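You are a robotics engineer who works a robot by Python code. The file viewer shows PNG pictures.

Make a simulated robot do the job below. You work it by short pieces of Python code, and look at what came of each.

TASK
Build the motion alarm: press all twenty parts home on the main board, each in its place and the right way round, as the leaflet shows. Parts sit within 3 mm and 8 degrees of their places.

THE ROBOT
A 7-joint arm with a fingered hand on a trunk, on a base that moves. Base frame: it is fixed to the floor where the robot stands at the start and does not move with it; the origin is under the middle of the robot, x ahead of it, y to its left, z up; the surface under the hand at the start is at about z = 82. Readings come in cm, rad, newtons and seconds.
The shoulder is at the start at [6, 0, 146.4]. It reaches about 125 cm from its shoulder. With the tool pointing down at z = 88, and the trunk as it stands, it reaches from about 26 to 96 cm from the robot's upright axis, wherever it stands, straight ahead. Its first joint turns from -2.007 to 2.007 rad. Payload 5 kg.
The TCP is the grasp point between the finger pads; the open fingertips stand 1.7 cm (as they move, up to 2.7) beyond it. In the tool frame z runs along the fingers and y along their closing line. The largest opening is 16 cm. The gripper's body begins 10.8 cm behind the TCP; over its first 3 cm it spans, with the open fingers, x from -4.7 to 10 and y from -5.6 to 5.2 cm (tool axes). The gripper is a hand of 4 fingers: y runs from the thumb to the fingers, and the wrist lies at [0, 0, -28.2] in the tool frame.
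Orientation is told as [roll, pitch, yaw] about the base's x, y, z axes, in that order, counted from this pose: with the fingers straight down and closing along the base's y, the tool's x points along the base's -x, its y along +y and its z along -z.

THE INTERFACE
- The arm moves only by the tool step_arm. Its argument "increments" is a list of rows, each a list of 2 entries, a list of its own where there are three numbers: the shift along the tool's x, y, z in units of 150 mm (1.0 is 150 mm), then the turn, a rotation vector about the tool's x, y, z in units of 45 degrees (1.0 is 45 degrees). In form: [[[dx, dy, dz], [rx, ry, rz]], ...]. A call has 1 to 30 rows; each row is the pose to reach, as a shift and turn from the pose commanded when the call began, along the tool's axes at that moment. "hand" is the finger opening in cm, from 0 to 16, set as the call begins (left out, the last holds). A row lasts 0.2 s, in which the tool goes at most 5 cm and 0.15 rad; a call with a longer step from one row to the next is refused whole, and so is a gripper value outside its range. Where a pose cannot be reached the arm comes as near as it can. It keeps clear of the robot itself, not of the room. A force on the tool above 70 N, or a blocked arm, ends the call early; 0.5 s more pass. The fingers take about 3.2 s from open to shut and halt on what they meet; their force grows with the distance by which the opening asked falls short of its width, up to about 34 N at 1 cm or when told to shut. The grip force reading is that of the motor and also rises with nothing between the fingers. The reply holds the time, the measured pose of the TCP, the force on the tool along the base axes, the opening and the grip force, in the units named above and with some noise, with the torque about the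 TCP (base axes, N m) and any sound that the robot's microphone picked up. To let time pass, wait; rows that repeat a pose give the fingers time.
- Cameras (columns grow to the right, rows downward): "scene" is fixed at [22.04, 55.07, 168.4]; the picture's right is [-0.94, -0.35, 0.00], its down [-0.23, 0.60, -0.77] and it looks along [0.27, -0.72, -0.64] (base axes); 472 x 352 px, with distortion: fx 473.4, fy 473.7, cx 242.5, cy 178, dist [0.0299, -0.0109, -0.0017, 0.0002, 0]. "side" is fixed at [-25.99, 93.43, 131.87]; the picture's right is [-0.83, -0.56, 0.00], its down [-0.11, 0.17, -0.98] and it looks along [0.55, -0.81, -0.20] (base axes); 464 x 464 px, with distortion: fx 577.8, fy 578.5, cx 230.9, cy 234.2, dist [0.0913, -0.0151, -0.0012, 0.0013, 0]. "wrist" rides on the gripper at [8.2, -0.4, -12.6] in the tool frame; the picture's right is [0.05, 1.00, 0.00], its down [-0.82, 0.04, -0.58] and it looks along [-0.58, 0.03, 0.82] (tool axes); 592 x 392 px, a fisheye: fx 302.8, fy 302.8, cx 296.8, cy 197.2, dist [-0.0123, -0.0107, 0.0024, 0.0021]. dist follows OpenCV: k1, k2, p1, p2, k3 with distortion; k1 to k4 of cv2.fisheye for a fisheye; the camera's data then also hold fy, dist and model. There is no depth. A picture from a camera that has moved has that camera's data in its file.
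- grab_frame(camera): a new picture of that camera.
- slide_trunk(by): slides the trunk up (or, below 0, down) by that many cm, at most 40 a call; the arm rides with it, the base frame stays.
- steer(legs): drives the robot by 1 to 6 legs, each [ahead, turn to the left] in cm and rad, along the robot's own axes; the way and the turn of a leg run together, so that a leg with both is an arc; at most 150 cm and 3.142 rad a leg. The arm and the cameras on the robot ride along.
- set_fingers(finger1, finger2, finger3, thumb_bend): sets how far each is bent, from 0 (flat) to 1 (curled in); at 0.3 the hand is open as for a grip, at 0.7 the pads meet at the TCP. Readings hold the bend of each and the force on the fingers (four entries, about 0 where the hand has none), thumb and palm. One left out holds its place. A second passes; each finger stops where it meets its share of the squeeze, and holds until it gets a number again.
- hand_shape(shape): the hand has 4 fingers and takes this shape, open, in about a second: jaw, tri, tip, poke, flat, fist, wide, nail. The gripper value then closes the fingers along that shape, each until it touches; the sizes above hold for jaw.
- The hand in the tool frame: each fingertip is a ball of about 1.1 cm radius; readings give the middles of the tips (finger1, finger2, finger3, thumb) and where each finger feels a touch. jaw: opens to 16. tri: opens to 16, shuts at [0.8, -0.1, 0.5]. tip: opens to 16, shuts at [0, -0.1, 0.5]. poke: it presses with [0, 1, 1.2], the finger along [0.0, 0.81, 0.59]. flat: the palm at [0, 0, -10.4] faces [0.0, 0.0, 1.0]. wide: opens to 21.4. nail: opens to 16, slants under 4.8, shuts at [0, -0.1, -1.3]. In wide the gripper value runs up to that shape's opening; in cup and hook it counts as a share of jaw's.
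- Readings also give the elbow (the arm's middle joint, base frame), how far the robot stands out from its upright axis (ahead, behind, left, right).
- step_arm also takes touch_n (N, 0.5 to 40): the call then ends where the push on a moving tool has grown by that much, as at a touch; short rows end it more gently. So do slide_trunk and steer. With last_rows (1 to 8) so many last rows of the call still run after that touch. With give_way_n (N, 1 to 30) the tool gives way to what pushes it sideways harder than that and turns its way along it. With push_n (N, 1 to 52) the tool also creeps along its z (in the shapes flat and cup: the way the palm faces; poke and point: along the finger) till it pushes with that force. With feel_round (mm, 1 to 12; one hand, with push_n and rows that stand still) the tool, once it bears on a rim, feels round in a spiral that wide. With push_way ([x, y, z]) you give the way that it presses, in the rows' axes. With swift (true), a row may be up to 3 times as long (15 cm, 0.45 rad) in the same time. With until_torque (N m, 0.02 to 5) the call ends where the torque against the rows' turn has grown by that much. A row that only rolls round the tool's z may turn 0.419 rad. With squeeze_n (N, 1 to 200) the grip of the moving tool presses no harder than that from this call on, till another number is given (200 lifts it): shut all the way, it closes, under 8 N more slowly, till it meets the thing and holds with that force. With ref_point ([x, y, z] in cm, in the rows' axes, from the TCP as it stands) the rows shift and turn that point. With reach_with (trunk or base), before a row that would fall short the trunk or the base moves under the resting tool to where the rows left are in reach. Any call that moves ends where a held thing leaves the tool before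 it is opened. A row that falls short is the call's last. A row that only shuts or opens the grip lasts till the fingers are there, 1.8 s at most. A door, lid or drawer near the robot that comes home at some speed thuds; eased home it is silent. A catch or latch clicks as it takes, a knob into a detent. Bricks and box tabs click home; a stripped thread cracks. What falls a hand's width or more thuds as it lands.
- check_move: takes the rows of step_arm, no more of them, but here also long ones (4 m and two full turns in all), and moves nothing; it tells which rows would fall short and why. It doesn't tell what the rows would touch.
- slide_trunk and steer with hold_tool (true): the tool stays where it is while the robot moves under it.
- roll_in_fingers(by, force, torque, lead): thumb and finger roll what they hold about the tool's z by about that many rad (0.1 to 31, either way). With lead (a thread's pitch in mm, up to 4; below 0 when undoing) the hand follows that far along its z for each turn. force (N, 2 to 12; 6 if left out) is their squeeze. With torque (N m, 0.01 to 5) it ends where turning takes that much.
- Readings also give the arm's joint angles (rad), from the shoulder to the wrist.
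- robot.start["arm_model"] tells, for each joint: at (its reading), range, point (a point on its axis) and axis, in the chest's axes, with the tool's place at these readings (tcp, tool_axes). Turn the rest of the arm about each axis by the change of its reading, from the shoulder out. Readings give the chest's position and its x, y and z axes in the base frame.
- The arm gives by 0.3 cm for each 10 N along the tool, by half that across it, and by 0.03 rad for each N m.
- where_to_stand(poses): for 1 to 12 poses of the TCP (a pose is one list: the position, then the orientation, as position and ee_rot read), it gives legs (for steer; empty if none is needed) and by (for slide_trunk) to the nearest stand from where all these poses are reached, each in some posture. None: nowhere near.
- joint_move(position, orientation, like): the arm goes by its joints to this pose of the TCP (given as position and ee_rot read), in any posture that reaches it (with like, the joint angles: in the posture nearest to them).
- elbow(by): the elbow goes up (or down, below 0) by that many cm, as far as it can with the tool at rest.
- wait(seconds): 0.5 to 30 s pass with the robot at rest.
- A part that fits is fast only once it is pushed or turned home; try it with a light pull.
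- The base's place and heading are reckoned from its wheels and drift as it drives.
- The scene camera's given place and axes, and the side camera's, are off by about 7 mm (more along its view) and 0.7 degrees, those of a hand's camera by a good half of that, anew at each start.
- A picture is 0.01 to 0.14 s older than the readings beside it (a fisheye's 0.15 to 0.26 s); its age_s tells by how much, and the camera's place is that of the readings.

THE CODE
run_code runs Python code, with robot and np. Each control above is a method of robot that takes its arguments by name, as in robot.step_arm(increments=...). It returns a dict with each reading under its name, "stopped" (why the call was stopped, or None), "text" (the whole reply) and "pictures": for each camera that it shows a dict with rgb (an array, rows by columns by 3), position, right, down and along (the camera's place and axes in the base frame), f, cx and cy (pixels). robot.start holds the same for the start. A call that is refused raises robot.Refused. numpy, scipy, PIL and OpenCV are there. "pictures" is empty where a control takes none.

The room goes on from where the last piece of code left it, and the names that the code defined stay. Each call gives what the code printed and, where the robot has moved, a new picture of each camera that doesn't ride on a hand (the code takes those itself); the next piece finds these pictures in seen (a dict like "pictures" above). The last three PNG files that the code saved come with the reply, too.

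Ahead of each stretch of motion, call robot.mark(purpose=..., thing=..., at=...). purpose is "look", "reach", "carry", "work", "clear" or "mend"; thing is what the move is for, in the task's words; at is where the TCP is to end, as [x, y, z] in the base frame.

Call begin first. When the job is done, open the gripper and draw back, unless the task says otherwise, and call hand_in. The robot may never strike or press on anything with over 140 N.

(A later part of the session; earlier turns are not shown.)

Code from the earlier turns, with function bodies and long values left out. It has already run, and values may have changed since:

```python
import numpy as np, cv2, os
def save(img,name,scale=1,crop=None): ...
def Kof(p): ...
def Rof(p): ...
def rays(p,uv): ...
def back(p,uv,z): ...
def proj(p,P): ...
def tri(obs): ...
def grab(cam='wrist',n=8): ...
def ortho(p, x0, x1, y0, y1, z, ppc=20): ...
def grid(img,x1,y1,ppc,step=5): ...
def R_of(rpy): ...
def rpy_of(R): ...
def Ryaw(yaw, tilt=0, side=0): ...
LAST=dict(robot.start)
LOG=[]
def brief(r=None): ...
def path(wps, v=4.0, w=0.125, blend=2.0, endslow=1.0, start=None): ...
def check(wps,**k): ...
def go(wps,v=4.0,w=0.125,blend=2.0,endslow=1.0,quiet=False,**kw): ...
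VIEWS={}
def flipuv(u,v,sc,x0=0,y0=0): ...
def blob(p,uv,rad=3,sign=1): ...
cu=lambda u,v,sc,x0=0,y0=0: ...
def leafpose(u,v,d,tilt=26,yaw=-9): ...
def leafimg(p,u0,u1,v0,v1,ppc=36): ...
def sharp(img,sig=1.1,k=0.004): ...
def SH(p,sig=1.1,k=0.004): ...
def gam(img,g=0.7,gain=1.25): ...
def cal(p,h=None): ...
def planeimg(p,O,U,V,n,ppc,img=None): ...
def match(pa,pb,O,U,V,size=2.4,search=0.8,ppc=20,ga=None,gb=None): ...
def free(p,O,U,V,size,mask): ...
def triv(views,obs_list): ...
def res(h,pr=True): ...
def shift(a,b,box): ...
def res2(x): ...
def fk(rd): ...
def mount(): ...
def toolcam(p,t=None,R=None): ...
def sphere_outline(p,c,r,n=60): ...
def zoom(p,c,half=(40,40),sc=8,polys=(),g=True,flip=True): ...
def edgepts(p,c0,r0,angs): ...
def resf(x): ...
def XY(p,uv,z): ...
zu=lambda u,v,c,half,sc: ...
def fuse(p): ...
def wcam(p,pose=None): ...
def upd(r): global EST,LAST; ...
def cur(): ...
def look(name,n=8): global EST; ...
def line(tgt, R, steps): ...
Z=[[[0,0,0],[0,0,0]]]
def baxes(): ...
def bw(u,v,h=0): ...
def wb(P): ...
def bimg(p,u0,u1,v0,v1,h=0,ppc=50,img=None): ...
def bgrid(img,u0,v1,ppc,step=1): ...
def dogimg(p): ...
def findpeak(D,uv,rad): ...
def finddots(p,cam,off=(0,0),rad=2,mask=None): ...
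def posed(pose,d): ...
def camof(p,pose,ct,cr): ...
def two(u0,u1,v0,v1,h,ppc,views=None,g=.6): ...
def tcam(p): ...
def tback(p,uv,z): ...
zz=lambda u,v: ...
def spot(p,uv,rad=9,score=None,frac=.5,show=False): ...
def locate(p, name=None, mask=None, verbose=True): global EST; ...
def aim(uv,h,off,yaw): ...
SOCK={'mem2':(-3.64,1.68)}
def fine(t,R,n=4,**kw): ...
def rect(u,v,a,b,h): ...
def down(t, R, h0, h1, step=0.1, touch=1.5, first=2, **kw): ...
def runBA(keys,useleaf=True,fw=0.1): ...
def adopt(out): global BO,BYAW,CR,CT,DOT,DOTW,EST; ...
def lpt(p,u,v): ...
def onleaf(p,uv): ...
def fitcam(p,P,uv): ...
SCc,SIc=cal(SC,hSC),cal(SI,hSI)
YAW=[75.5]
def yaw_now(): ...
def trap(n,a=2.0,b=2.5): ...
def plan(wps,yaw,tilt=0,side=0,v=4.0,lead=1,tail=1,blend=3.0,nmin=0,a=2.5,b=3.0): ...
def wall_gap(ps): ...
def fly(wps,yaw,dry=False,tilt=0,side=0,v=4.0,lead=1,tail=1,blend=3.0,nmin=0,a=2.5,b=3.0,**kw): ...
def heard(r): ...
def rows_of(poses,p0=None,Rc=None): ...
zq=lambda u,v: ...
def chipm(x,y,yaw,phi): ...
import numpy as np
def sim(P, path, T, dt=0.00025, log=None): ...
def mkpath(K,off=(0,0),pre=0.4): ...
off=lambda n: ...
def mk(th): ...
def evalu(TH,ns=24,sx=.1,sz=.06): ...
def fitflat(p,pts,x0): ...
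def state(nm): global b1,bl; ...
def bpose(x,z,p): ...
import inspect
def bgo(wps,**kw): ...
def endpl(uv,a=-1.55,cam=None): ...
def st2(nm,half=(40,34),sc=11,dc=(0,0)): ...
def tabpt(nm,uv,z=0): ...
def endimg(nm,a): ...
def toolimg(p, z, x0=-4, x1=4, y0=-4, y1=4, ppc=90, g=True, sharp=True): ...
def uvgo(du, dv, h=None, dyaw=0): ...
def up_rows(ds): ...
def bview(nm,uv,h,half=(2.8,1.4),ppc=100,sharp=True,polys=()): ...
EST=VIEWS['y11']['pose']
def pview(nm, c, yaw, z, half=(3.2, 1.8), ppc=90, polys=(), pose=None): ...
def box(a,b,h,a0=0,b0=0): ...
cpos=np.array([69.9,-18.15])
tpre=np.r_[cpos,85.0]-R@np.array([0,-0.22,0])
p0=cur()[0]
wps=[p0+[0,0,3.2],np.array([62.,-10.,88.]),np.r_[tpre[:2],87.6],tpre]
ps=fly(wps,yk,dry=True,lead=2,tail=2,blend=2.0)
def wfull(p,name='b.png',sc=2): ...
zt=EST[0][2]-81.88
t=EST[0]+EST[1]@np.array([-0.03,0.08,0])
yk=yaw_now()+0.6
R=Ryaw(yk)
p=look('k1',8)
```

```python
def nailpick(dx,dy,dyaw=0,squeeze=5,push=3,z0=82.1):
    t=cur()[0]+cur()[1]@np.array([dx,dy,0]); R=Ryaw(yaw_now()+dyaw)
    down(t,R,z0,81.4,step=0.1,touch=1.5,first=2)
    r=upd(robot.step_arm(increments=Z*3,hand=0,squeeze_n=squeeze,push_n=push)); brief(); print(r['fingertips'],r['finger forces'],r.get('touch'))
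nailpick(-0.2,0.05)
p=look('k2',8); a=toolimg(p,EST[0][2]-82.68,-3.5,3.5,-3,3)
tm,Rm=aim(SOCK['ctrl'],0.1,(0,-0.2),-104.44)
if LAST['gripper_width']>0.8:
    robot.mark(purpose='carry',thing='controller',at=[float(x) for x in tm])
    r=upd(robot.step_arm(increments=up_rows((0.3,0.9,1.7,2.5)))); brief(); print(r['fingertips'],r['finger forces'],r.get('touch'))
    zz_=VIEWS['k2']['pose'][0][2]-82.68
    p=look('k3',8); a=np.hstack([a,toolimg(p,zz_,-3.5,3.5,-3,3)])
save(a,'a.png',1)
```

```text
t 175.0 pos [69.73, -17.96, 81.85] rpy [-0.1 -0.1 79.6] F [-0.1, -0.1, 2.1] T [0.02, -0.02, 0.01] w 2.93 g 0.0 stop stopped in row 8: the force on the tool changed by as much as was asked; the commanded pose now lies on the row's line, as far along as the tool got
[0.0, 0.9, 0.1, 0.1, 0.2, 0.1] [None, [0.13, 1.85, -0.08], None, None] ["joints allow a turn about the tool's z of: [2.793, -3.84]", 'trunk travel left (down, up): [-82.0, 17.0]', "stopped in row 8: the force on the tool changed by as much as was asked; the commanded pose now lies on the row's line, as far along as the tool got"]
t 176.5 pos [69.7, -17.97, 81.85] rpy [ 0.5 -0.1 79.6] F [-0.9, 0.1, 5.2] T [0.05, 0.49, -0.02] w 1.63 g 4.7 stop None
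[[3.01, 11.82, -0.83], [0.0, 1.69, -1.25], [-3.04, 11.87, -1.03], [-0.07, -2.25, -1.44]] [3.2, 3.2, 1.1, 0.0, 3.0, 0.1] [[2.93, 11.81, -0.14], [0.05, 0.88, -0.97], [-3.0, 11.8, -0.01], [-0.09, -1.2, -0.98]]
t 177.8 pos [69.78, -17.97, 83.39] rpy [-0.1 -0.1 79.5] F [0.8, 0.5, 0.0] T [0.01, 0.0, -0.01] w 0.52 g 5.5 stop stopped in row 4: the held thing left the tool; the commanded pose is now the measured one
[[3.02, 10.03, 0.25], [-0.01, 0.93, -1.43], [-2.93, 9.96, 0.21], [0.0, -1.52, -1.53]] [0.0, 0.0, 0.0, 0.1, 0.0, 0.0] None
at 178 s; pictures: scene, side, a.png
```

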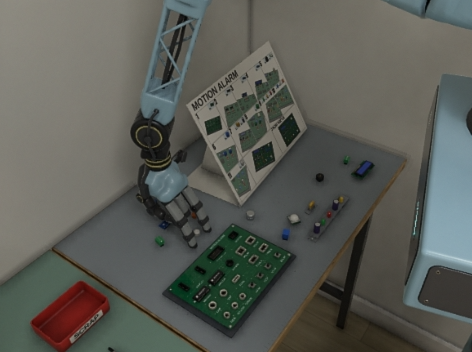

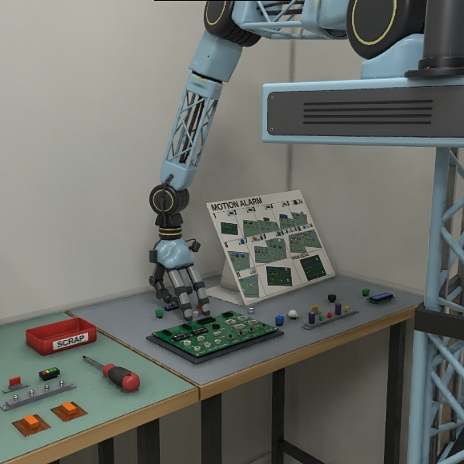

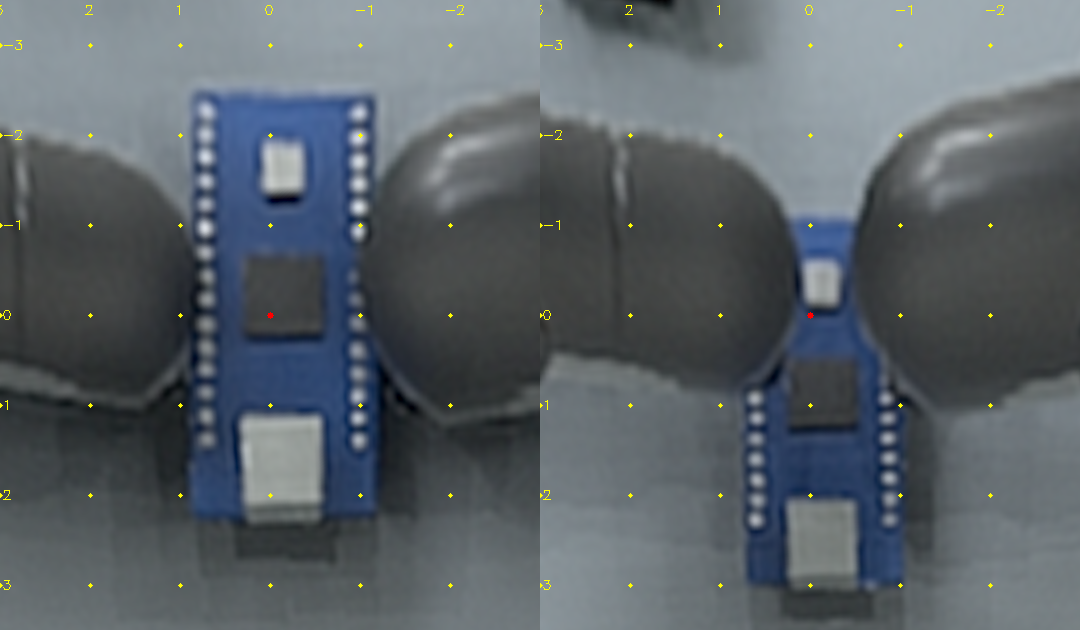

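```python
save(np.hstack([pview(n,cpos,-100.4,82.8) for n in('k2','k3')]),'a.png',1)
for L in LOG:
    if L.get('shape')=='nail' and (30<L['clock']<40 or 61<L['clock']<67 or 145<L['clock']<153 or L['clock']>174): print(L['clock'],L['position'][2],'bend',L['bend'],'w',L['gripper_width'],'g',L['grasp_force'],L['finger forces'][:5],L['fingertips'][0][1:],L['fingertips'][1][1:],L['fingertips'][3][1:])
print([l for l in LOG[-1]['text'].split('\n')][-4:],[l for l in LOG[-2]['text'].split('\n')][-4:])
```

```text
32.7 81.85 bend [0.01, 0.69, 0.01, 0.54] w 2.7 g 0.1 [0.0, 1.2, 0.0, 0.1, 0.0] [12.47, -1.43] [2.3, -1.26] [-2.6, -1.34]
34.8 82.0 bend [0.11, 0.74, 0.11, 0.57] w 0.69 g 4.4 [3.1, 3.8, 2.8, 0.1, 3.6] [11.35, -0.69] [1.23, -1.23] [-1.98, -1.38]
36.4 85.85 bend [0.23, 0.73, 0.23, 0.58] w 0.66 g 4.7 [0.1, 4.2, 0.0, 0.1, 4.1] [10.04, 0.22] [1.21, -1.1] [-1.98, -1.38]
39.8 87.42 bend [0.23, 0.74, 0.23, 0.58] w 0.62 g 4.6 [0.0, 4.1, 0.1, 0.0, 4.2] [10.04, 0.22] [1.17, -1.2] [-1.86, -1.35]
62.1 81.86 bend [0.02, 0.69, 0.02, 0.53] w 2.61 g 0.1 [0.0, 0.0, 0.1, 0.0, 0.1] [12.31, -1.32] [2.3, -1.16] [-2.59, -1.34]
63.6 81.85 bend [0.06, 0.74, 0.07, 0.57] w 0.94 g 4.7 [2.2, 2.8, 1.3, 0.0, 2.9] [11.79, -0.86] [1.31, -1.14] [-1.9, -1.39]
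65.9 87.45 bend [0.03, 0.75, 0.01, 0.85] w 0.0 g 1.4 [0.0, 0.0, 0.0, 0.0, 0.0] [12.13, -1.29] [0.79, -1.19] [-1.3, -1.29]
145.9 81.94 bend [0.03, 0.69, 0.01, 0.54] w 2.65 g 0.0 [0.1, 0.0, 0.0, 0.1, 0.4] [12.23, -1.29] [2.29, -1.16] [-2.57, -1.39]
148.0 82.03 bend [0.09, 0.73, 0.1, 0.58] w 0.73 g 5.0 [3.2, 3.8, 3.0, 0.1, 3.8] [11.51, -0.69] [1.22, -1.23] [-1.9, -1.39]
149.3 84.3 bend [0.12, 0.73, 0.13, 0.58] w 0.74 g 5.2 [0.0, 3.7, 0.0, 0.0, 3.7] [11.07, -0.43] [1.22, -1.23] [-1.9, -1.39]
152.4 84.92 bend [0.12, 0.73, 0.13, 0.58] w 0.74 g 5.1 [0.0, 3.7, 0.0, 0.0, 3.5] [11.07, -0.43] [1.22, -1.23] [-1.77, -1.42]
175.0 81.85 bend [0.02, 0.68, 0.02, 0.52] w 2.93 g 0.0 [0.0, 0.9, 0.1, 0.1, 0.2] [12.45, -1.56] [2.48, -1.24] [-2.81, -1.43]
176.5 81.85 bend [0.08, 0.72, 0.08, 0.56] w 1.63 g 4.7 [3.2, 3.2, 1.1, 0.0, 3.0] [11.82, -0.83] [1.69, -1.25] [-2.25, -1.44]
177.8 83.39 bend [0.23, 0.75, 0.22, 0.87] w 0.52 g 5.5 [0.0, 0.0, 0.0, 0.1, 0.0] [10.03, 0.25] [0.93, -1.43] [-1.52, -1.53]
['stands out: [78.4, 31.0, 35.0, 35.0]', 'chest position: [0.01, -0.0, 146.75]', 'chest axes: [[1.0, 0.0, -0.0005], [0.0, 1.0, 0.0], [0.0005, 0.0, 1.0]]', 'stopped in row 4: the held thing left the tool; the commanded pose is now the measured one'] ['robot x, y, heading: [0.03, -0.16, 0.001]', 'stands out: [78.7, 31.0, 35.0, 35.0]', 'chest position: [0.02, 0.01, 146.49]', 'chest axes: [[1.0, 0.0, 0.0001], [0.0, 1.0, 0.0], [-0.0001, 0.0, 1.0]]']
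at 178 s; pictures: a.png
```

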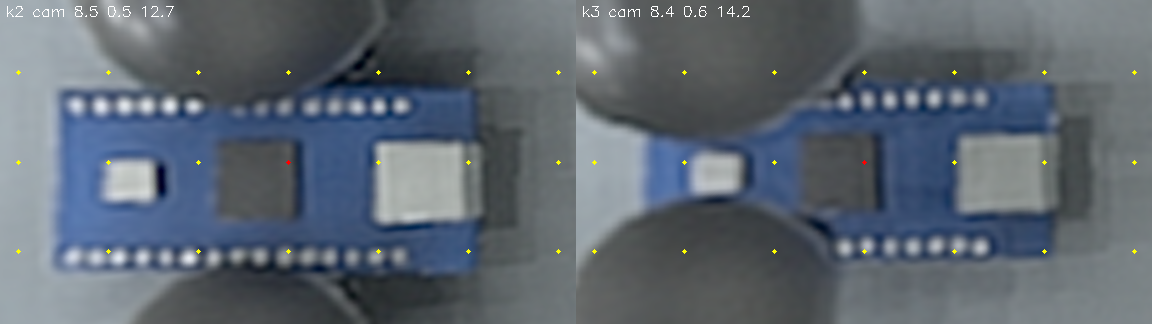

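```python
cpos=cpos+(-0.2+0.07)*np.array([np.cos(np.radians(-100.4)),np.sin(np.radians(-100.4))])-0.11*np.array([np.cos(np.radians(-10.4)),np.sin(np.radians(-10.4))])
R=Ryaw(-280.2); t=np.r_[cpos,82.22]-R@np.array([0,-0.2,0]); print(t)
robot.mark(purpose='mend',thing='controller (grip it anew)',at=[float(x) for x in t])
p0=cur()[0]
r=upd(robot.step_arm(increments=rows_of([(np.r_[t[:2],z],R) for z in (83.4,83.4,83.2,82.7,82.35,82.22)]),hand=2.8)); brief(); print(r['fingertips'])
p=look('k4',8); save(toolimg(p,EST[0][2]-82.88,-3.5,3.5,-3.5,3.5),'a.png',1)
```

```text
[ 69.61843551 -17.96686165  82.22      ]
t 179.5 pos [69.76, -17.89, 82.26] rpy [ 0.   0.  79.6] F [-1.3, -0.6, 1.2] T [-0.03, 0.08, 0.0] w 2.78 g 0.0 stop None
[[2.93, 11.77, -0.83], [-0.06, 2.44, -1.22], [-2.99, 12.42, -1.44], [0.01, -2.73, -1.48]]
at 180 s; pictures: scene, side, a.png
```

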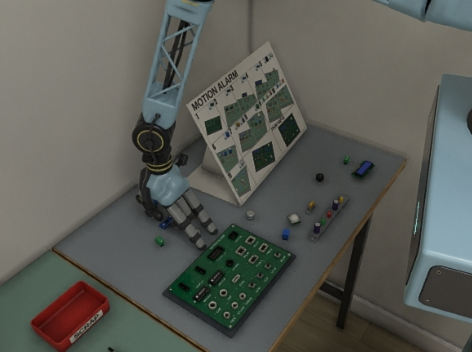

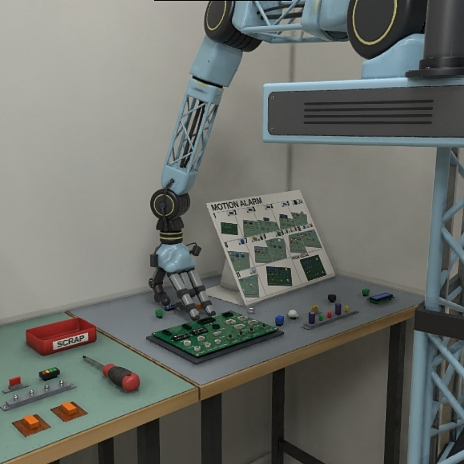

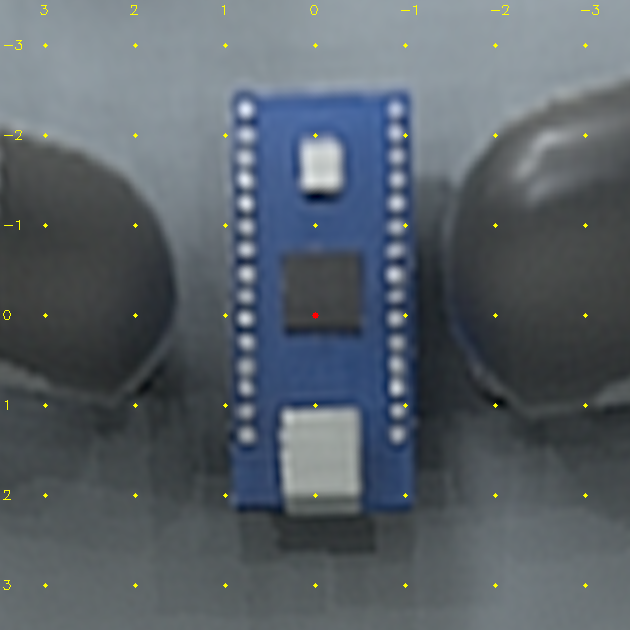

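```python
row=[[[-0.1/15,0.1/15,0.03/15],[0,0,0]]]
r=upd(robot.step_arm(increments=row*9,hand=0,squeeze_n=5)); brief(); print(r['fingertips'],r['finger forces'],r.get('touch'))
p=look('k5',8); save(toolimg(p,EST[0][2]-82.88,-3.5,3.5,-3.5,3.5),'a.png',1)
```

```text
t 181.8 pos [69.57, -17.84, 82.31] rpy [ 0.7 -0.1 79.6] F [-2.3, -0.3, 4.5] T [0.11, 0.41, 0.0] w 1.01 g 5.0 stop None
[[3.0, 11.05, -0.46], [0.06, 1.39, -1.19], [-3.03, 11.01, -0.32], [-0.02, -1.82, -1.43]] [1.7, 4.1, 2.5, 0.1, 4.2, 0.1] [[3.02, 11.09, 0.49], [-0.02, 0.72, -0.42], [-3.02, 11.0, 0.4], [-0.04, -1.21, -0.43]]
at 182 s; pictures: scene, side, a.png
```

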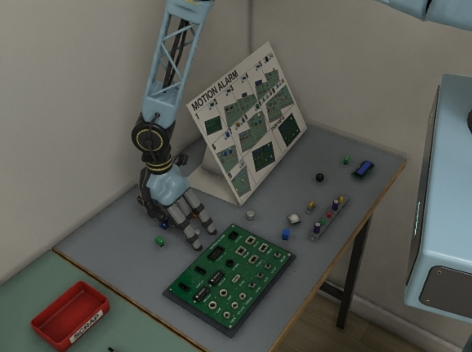

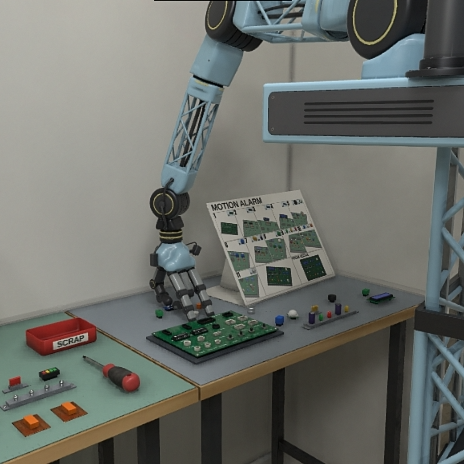

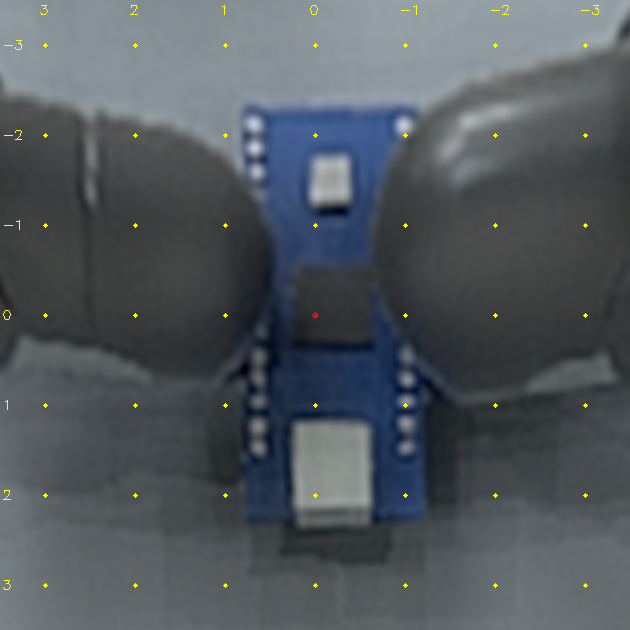

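```python
robot.mark(purpose='carry',thing='controller',at=[float(x) for x in tm])
r=upd(robot.step_arm(increments=up_rows((0.15,0.4,0.7,0.9,1.0)))); brief(); print(r['fingertips'],r['finger forces'],r.get('touch'))
p=look('k6',8); save(toolimg(p,-0.57,-3.5,3.5,-3.5,3.5),'a.png',1)
```

```text
t 183.1 pos [69.51, -17.97, 83.3] rpy [ 0.  -0.1 79.6] F [-0.5, 0.0, -0.6] T [0.01, 0.02, -0.01] w 0.87 g 5.0 stop None
[[3.0, 10.18, 0.15], [0.02, 1.26, -1.13], [-3.0, 10.13, 0.19], [-0.1, -1.99, -1.33]] [0.2, 5.8, 0.1, 0.1, 5.9, 0.0] [None, [0.01, 0.82, -0.27], None, [0.04, -1.24, -0.36]]
at 183 s; pictures: scene, side, a.png
```

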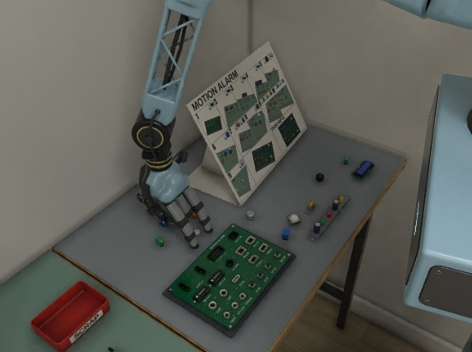

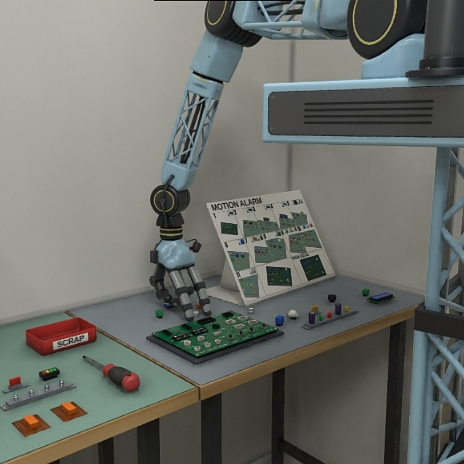

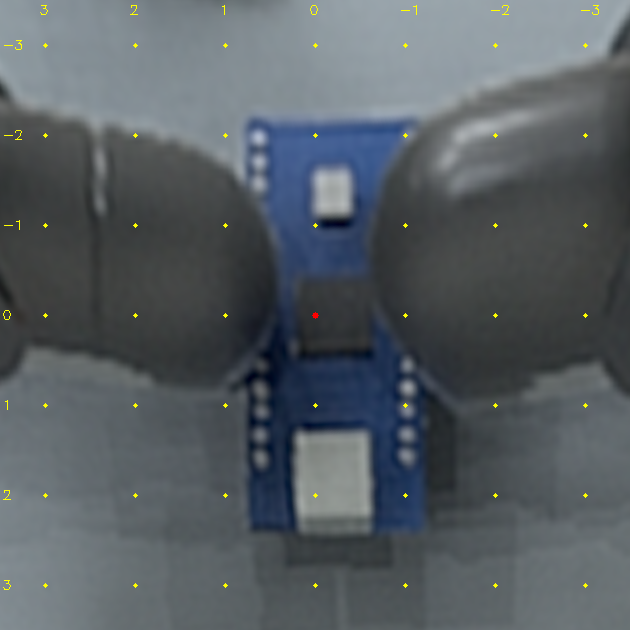

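```python
YAW[0]=yaw_now(); print(YAW)
tm,Rm=aim(SOCK['ctrl'],1.55,(0,-0.22),-105.1); p0=cur()[0]
fly([np.r_[p0[:2],86.9],np.r_[tm[:2],86.9],tm],-105.1,lead=2,tail=1,blend=1.6)
r=LAST; print(r['fingertips'],r['finger forces'],r.get('touch'),r['joint angles'])
p=look('k7',8); locate(p,'k7'); print('target',wb(tm).round(2)); save(np.hstack([toolimg(VIEWS['k6'],-0.39,-3.5,3.5,-3,3),toolimg(p,-0.39,-3.5,3.5,-3,3)]),'a.png',1)
```

```text
[np.float64(-280.47750754032296)]
26 rows; gaps back wall, side wall, leaflet [10.5 46.7 99. ] | every row is in reach
t 188.6 pos [53.85, -11.69, 85.26] rpy [-1.000e-01 -1.000e-01 -1.049e+02] F [1.3, 0.6, 0.1] T [0.01, -0.02, 0.01] w 0.86 g 4.8 stop None
[[2.93, 9.96, 0.19], [0.02, 1.26, -1.13], [-3.0, 10.13, 0.19], [-0.1, -1.99, -1.33]] [0.1, 6.8, 0.1, 0.0, 6.8, 0.0] [None, [0.01, 0.83, -0.35], None, [0.0, -1.21, -0.34]] [0.456, 1.243, 0.22, 1.997, 1.175, -0.227, -1.288]
located with 22 dots, err 0.09 shift [-0.04 -0.01  0.16] [ 0.0006 -0.0022 -0.0018] tcp uvh [2.05 6.08 1.64] rpy [ 8.0000e-02  2.0000e-02 -1.0507e+02]
target [1.99 6.19 1.55]
at 189 s; pictures: scene, side, a.png
```

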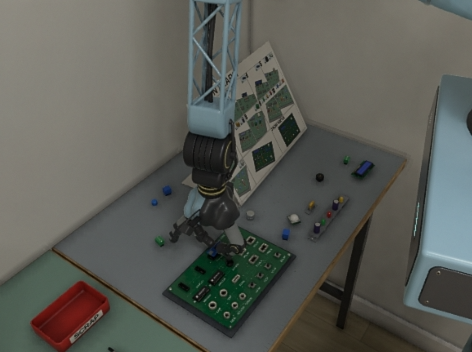

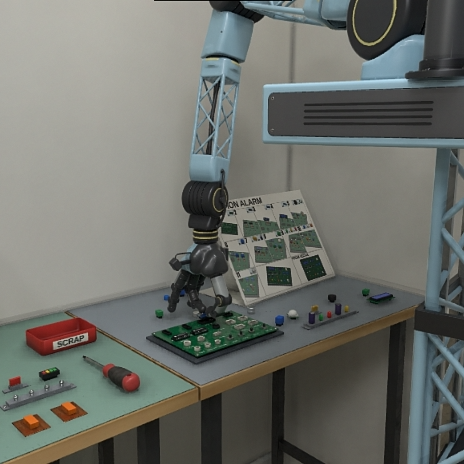

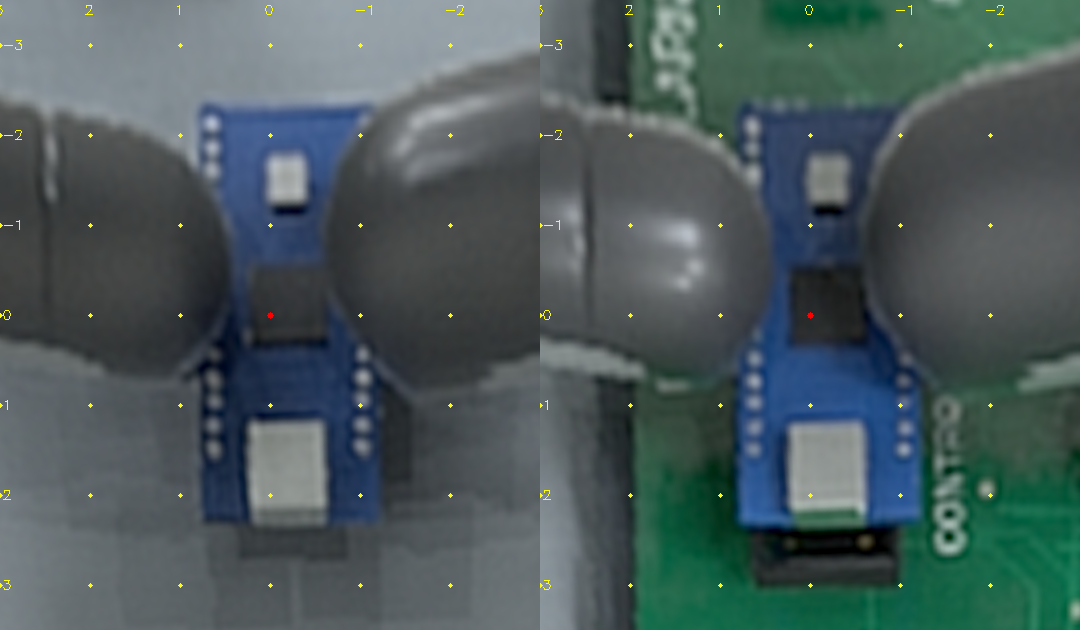

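```python
c0=np.array([69.9,-18.15]); A=np.array([np.cos(np.radians(-100.6)),np.sin(np.radians(-100.6))]); B_=np.array([-A[1],A[0]])
ims=[]
for n,da,db in(('y1',-.25,.0),('y3',-.2,-.03),('x4',-.2,-.25),('c2_a',-.2,0),('x3',-.2,-.2),('w6',-.1,-.2)):
    c=c0+da*A+db*B_
    ims.append(pview(n,c,-100.6,82.88,(3.3,1.8),100,polys=[box(4.56,1.95,1.0),box(3.55,1.4,0)]))
save(np.vstack([np.hstack(ims[i:i+2]) for i in(0,2,4)]),'a.png',1)
```

```text
at 189 s; pictures: a.png
```

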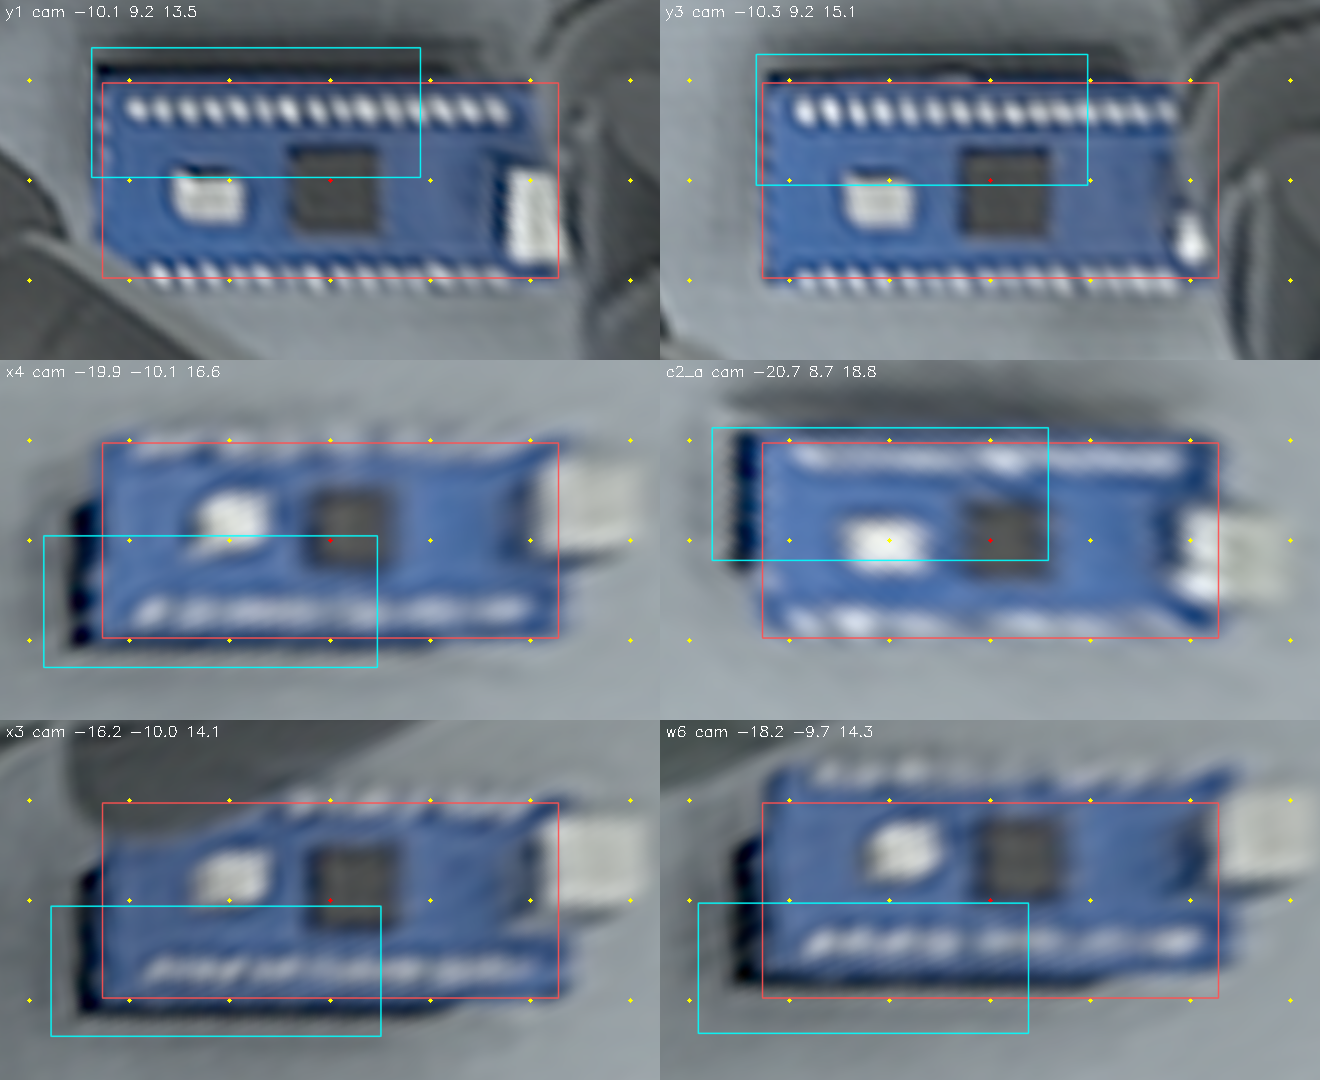

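```python
robot.mark(purpose='work',thing='controller',at=[float(x) for x in bw(1.95,6.18,0.6).reshape(3)])
t=uvgo(-0.085,0.085); R=Ryaw(-105.05)
r=down(t,R,t[2]-0.33,t[2]-1.25,step=0.09,touch=2.0,first=2); heard(r)
p=look('k8',8); locate(p,'k8'); save(np.hstack([toolimg(VIEWS['k7'],-0.39,-3.5,3.5,-3,3),toolimg(p,-0.39,-3.5,3.5,-3,3)]),'a.png',1)
```

```text
t 190.9 pos [53.99, -11.84, 84.75] rpy [-1.00e-01 -1.00e-01 -1.05e+02] F [0.2, -0.7, 1.1] T [0.0, -0.01, 0.01] w 0.87 g 4.9 stop stopped in row 9: the force on the tool changed by as much as was asked; the commanded pose now lies on the row's line, as far along as the tool got
[0.0, 7.3, 0.1, 0.0, 7.3, 0.0] [None, [-0.02, 0.84, -0.32], None, [-0.08, -1.12, -0.4]] ["joints allow a turn about the tool's z of: [4.887, -4.887]", 'trunk travel left (down, up): [-82.2, 16.8]', "stopped in row 9: the force on the tool changed by as much as was asked; the commanded pose now lies on the row's line, as far along as the tool got"]
located with 20 dots, err 0.09 shift [-0.12  0.15 -0.05] [ 0.0002 -0.002   0.0005] tcp uvh [1.94 6.09 0.86] rpy [ 6.0000e-02  2.0000e-02 -1.0501e+02]
at 191 s; pictures: scene, side, a.png
```

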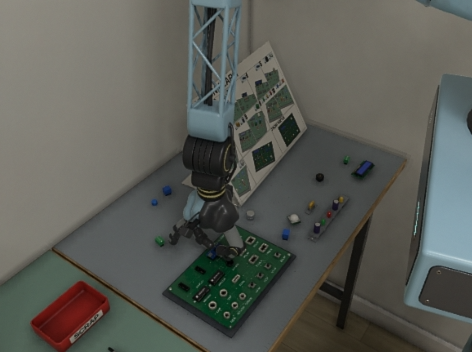

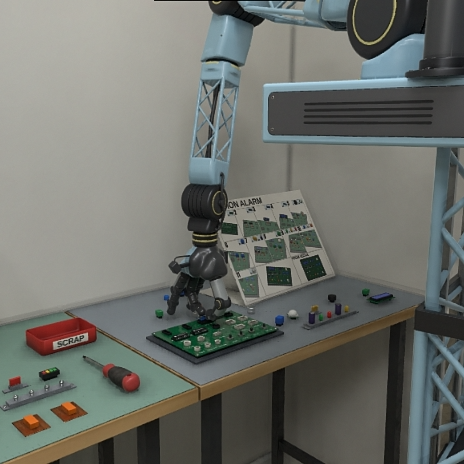

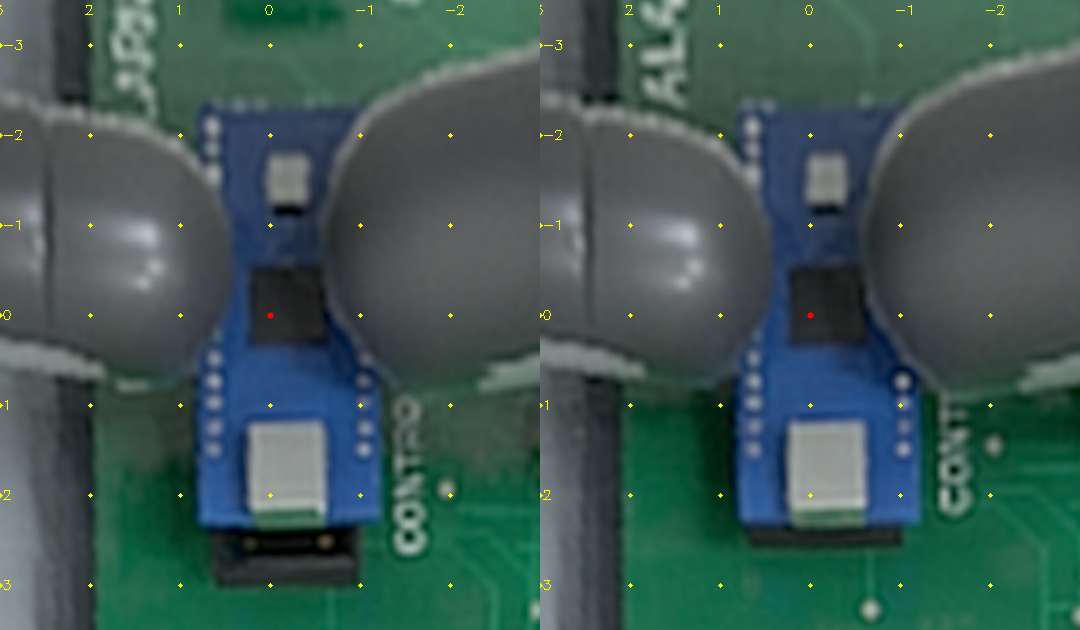

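```python
r=upd(robot.step_arm(increments=[[[0,d/15,0],[0,0,0]] for d in (0.06,0.12,0.12,0.12,0.12)],push_n=5)); brief(); heard(r); print(r['finger forces'],r.get('touch'))
p=look('k9',8); locate(p,'k9'); save(np.hstack([toolimg(VIEWS['k8'],-0.39,-3.5,3.5,-3,3),toolimg(p,-0.39,-3.5,3.5,-3,3)]),'a.png',1)
```

```text
t 192.3 pos [54.05, -11.76, 84.21] rpy [-1.00e-01 -1.00e-01 -1.05e+02] F [-0.8, -2.2, 1.0] T [0.05, 0.01, 0.04] w 0.87 g 5.0 stop None
[0.0, 10.1, 0.0, 0.0, 11.6, 0.0] [None, [-0.06, 0.83, -0.35], None, [0.08, -1.18, -0.26]]
located with 21 dots, err 0.09 shift [-0.14  0.1   0.17] [ 0.001  -0.0026  0.0006] tcp uvh [2.02 6.18 0.66] rpy [ 8.00e-02  1.00e-02 -1.05e+02]
at 192 s; pictures: scene, side, a.png
```

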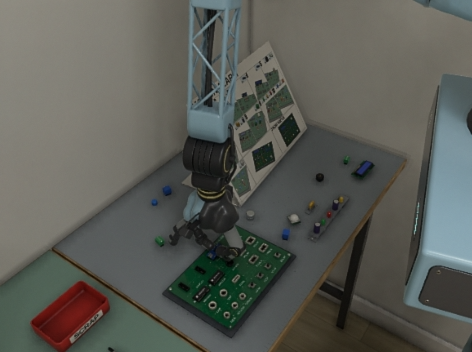

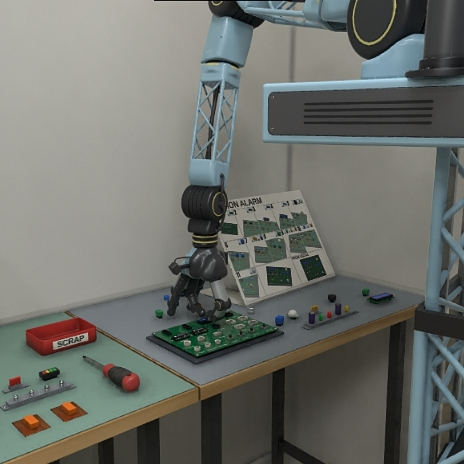

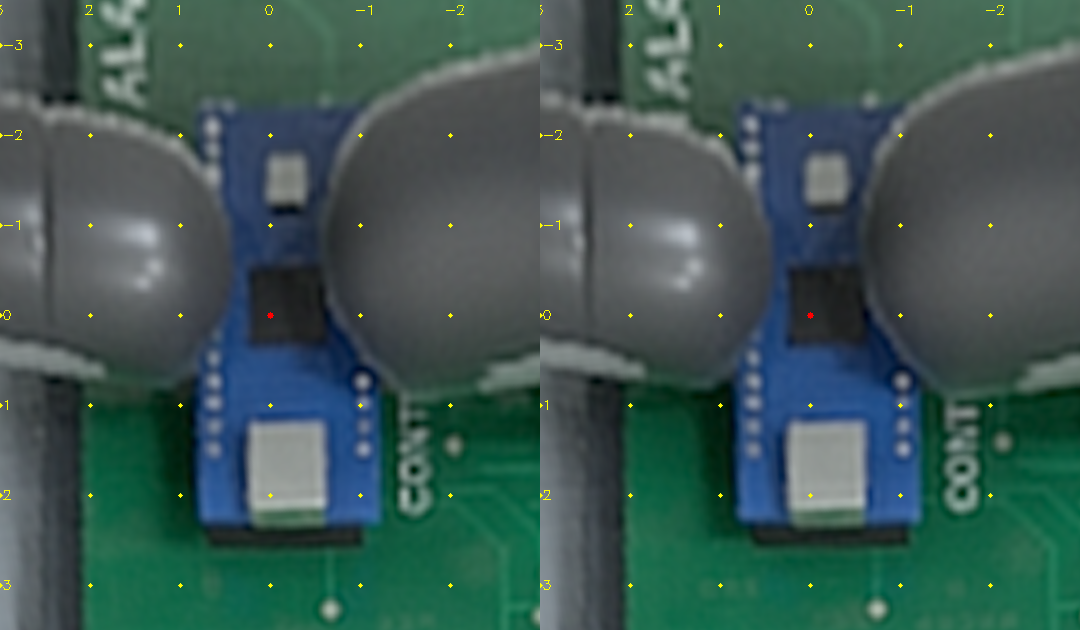

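```python
r=upd(robot.step_arm(increments=Z*4,push_n=7)); brief(); heard(r); print(r['finger forces'],r.get('touch')); print(r['text'].split('\n')[-2:])
p=look('k10',8); locate(p,'k10'); save(np.hstack([toolimg(VIEWS['k9'],-0.39,-3.5,3.5,-3,3),toolimg(p,-0.39,-3.5,3.5,-3,3)]),'a.png',1)
```

```text
t 193.2 pos [54.02, -11.85, 84.18] rpy [-1.00e-01 -1.00e-01 -1.05e+02] F [-2.6, -3.7, 6.0] T [0.0, 0.01, 0.01] w 0.88 g 5.0 stop None
>>> heard: snap
[0.1, 10.8, 0.0, 0.0, 13.4, 0.1] [None, [-0.1, 0.87, -0.36], None, [0.17, -1.18, -0.4]]
['chest axes: [[1.0, -0.0001, 0.0002], [0.0001, 1.0, 0.0001], [-0.0002, -0.0001, 1.0]]', 'heard: snap']
located with 21 dots, err 0.09 shift [-0.13  0.11  0.01] [ 0.0009 -0.0029  0.001 ] tcp uvh [2.04 6.19 0.35] rpy [ 1.4000e-01  1.0000e-02 -1.0499e+02]
at 193 s; pictures: scene, side, a.png
```

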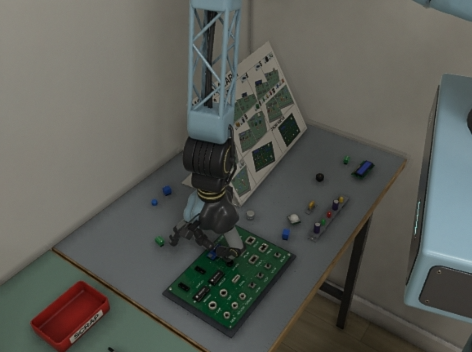

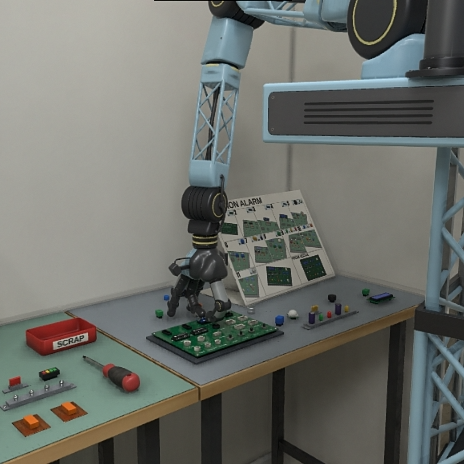

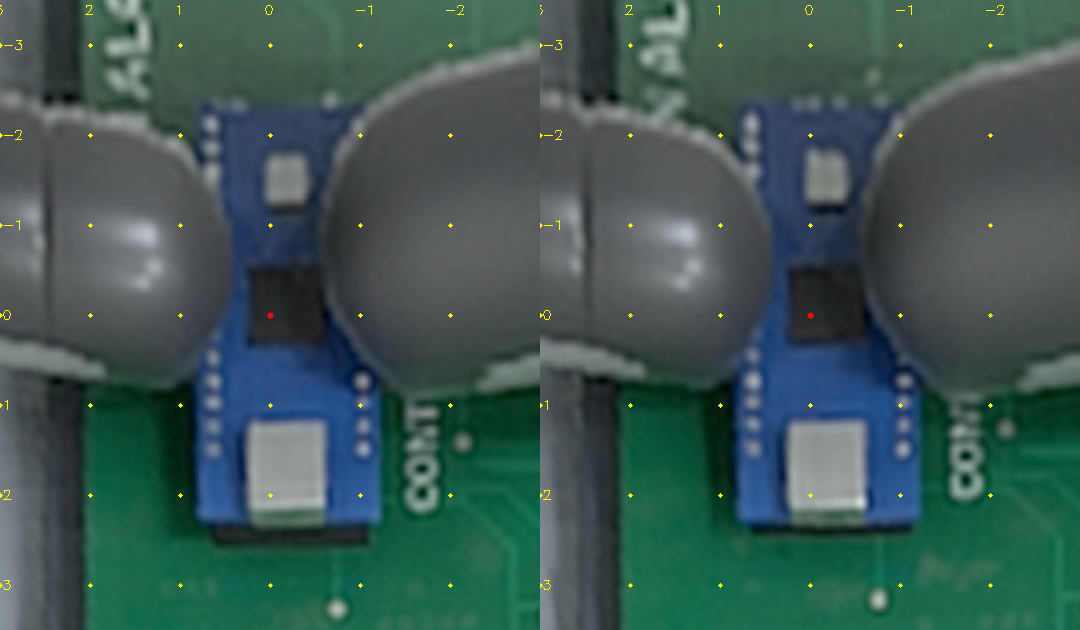

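```python
dpos=np.array([27.3,-56.])
names=['leafA','leafB','c1_jaw','c1_down','c1_again','c1_lift']
save(np.vstack([np.hstack([pview(n,dpos,-105,82.8,(5.5,3.2),55) for n in names[i:i+2]]) for i in(0,2,4)]),'a.png',1)
wfull(VIEWS['c1_jaw'],'b.png',2)
```

```text
at 193 s; pictures: a.png, b.png
```

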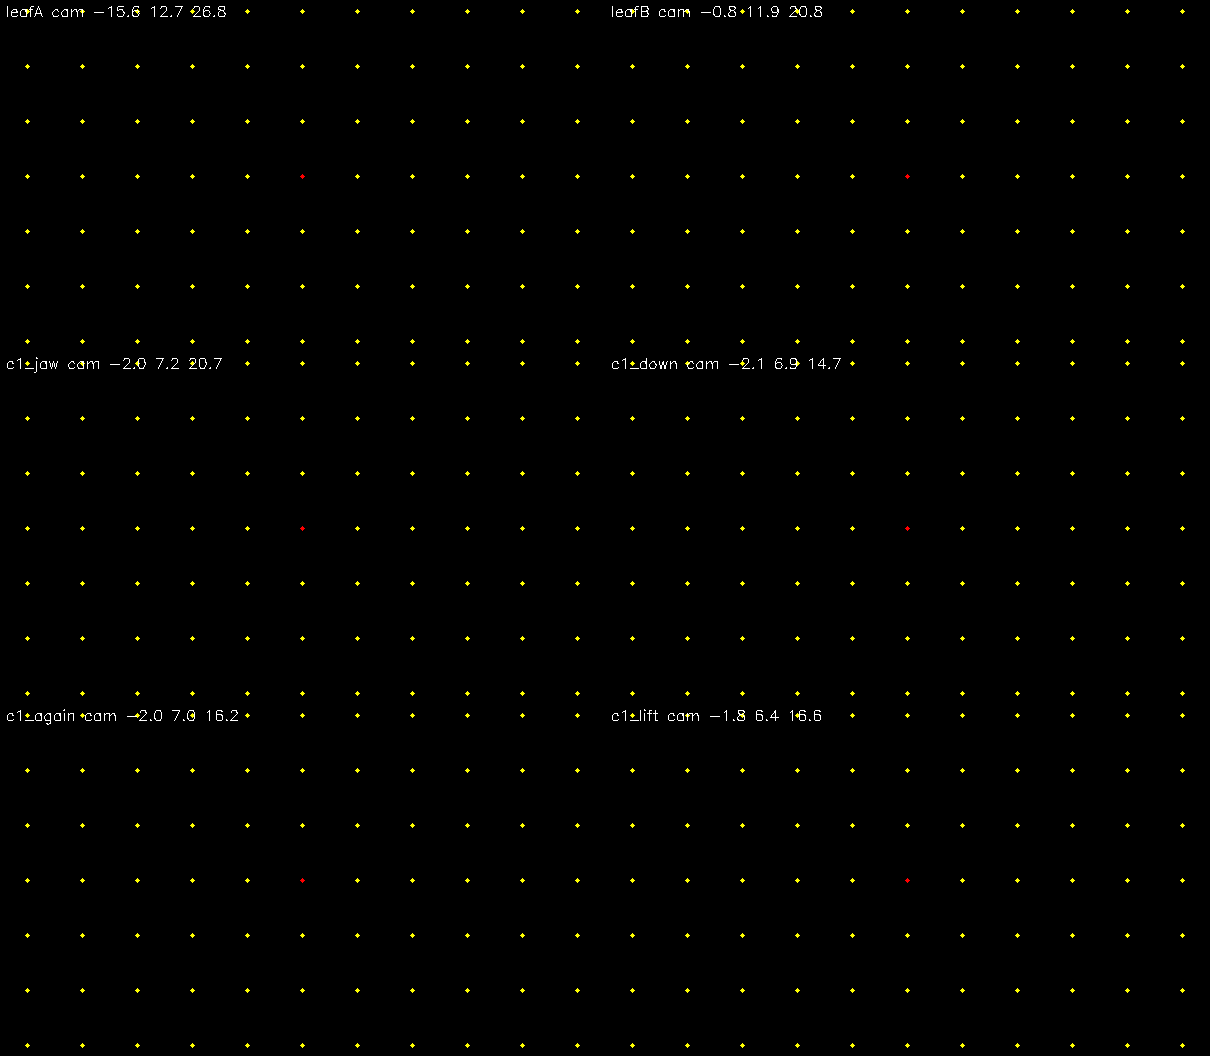

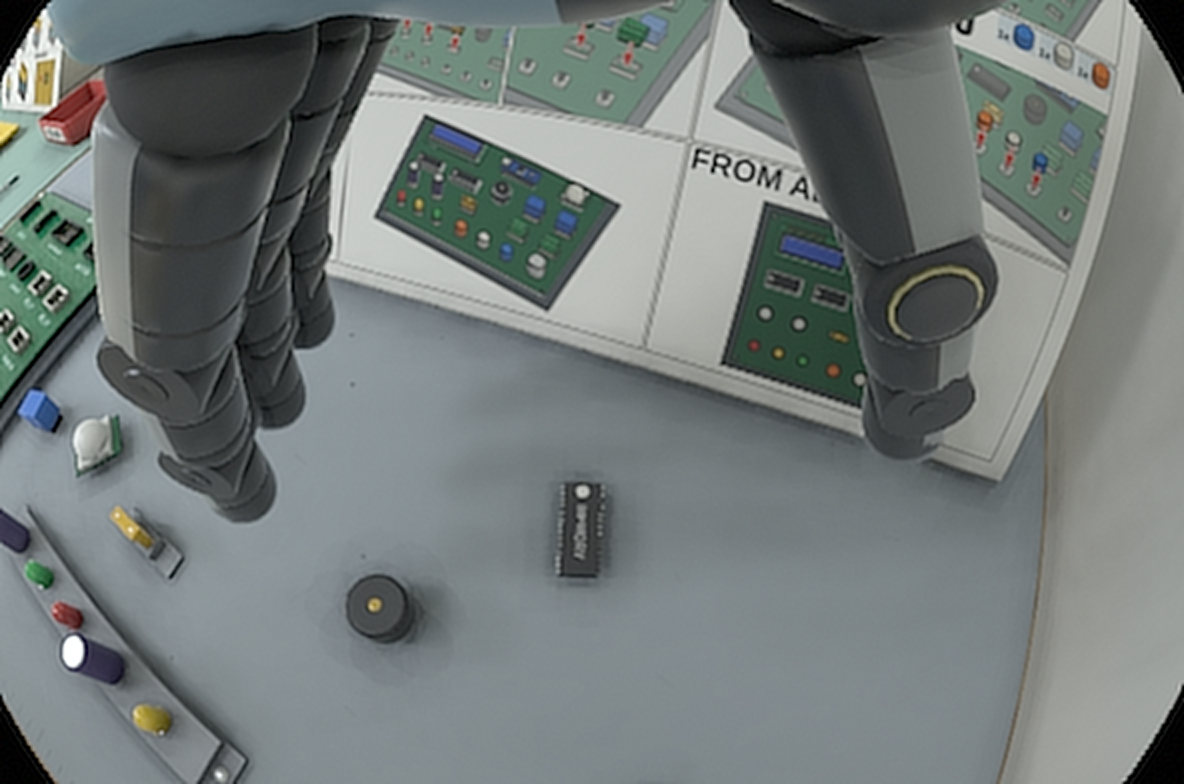

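```python
print(SCc.keys())
def fixed(cam,n=24):
    g=grab(cam,n); c=dict(SCc if cam=='scene' else SIc); c['rgb']=g['rgb']; return c
sc_=fixed('scene'); si_=fixed('side')
def lvl(cam,c,yaw,z,half,ppc,gm=(.55,1.5)):
    a=np.array([np.cos(np.radians(yaw)),np.sin(np.radians(yaw)),0]); b=np.array([-a[1],a[0],0])
    xs=-half[0]+(np.arange(int(2*half[0]*ppc))+.5)/ppc; ys=half[1]-(np.arange(int(2*half[1]*ppc))+.5)/ppc; X,Y=np.meshgrid(xs,ys)
    P=np.r_[c[:2],z]+np.outer(X.ravel(),a)+np.outer(Y.ravel(),b); uv=proj(cam,P).reshape(X.shape+(2,)).astype(np.float32)
    im=np.ascontiguousarray(gam(cv2.remap(SH(cam,.8,.03)['rgb'].astype(np.float32),uv[...,0],uv[...,1],cv2.INTER_CUBIC).clip(0,255),*gm).clip(0,255).astype(np.uint8))
    for u in np.arange(-int(half[0]),int(half[0])+1):
        for v in np.arange(-int(half[1]),int(half[1])+1): cv2.circle(im,(int((u+half[0])*ppc),int((half[1]-v)*ppc)),1 if u or v else 3,(255,255,0) if u or v else (255,0,0),-1)
    return im
a=lvl(sc_,dpos,-105,83.0,(7,7),45)
uv=proj(si_,[np.r_[dpos,82.6]])[0]; b=zoom(SH(si_,.8,.03),uv,(30,21),15,flip=False)
save(a,'a.png',1); save(b,'b.png',1)
uv=proj(sc_,[np.r_[dpos,82.6]])[0]; save(zoom(SH(sc_,.8,.03),uv,(30,21),15,flip=False),'c.png',1)
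```

```text
dict_keys(['position', 'right', 'down', 'along', 'f', 'cx', 'cy', 'fy', 'dist', 'model', 'age_s', 'rgb', 'all'])
at 193 s; pictures: a.png, b.png, c.png
```

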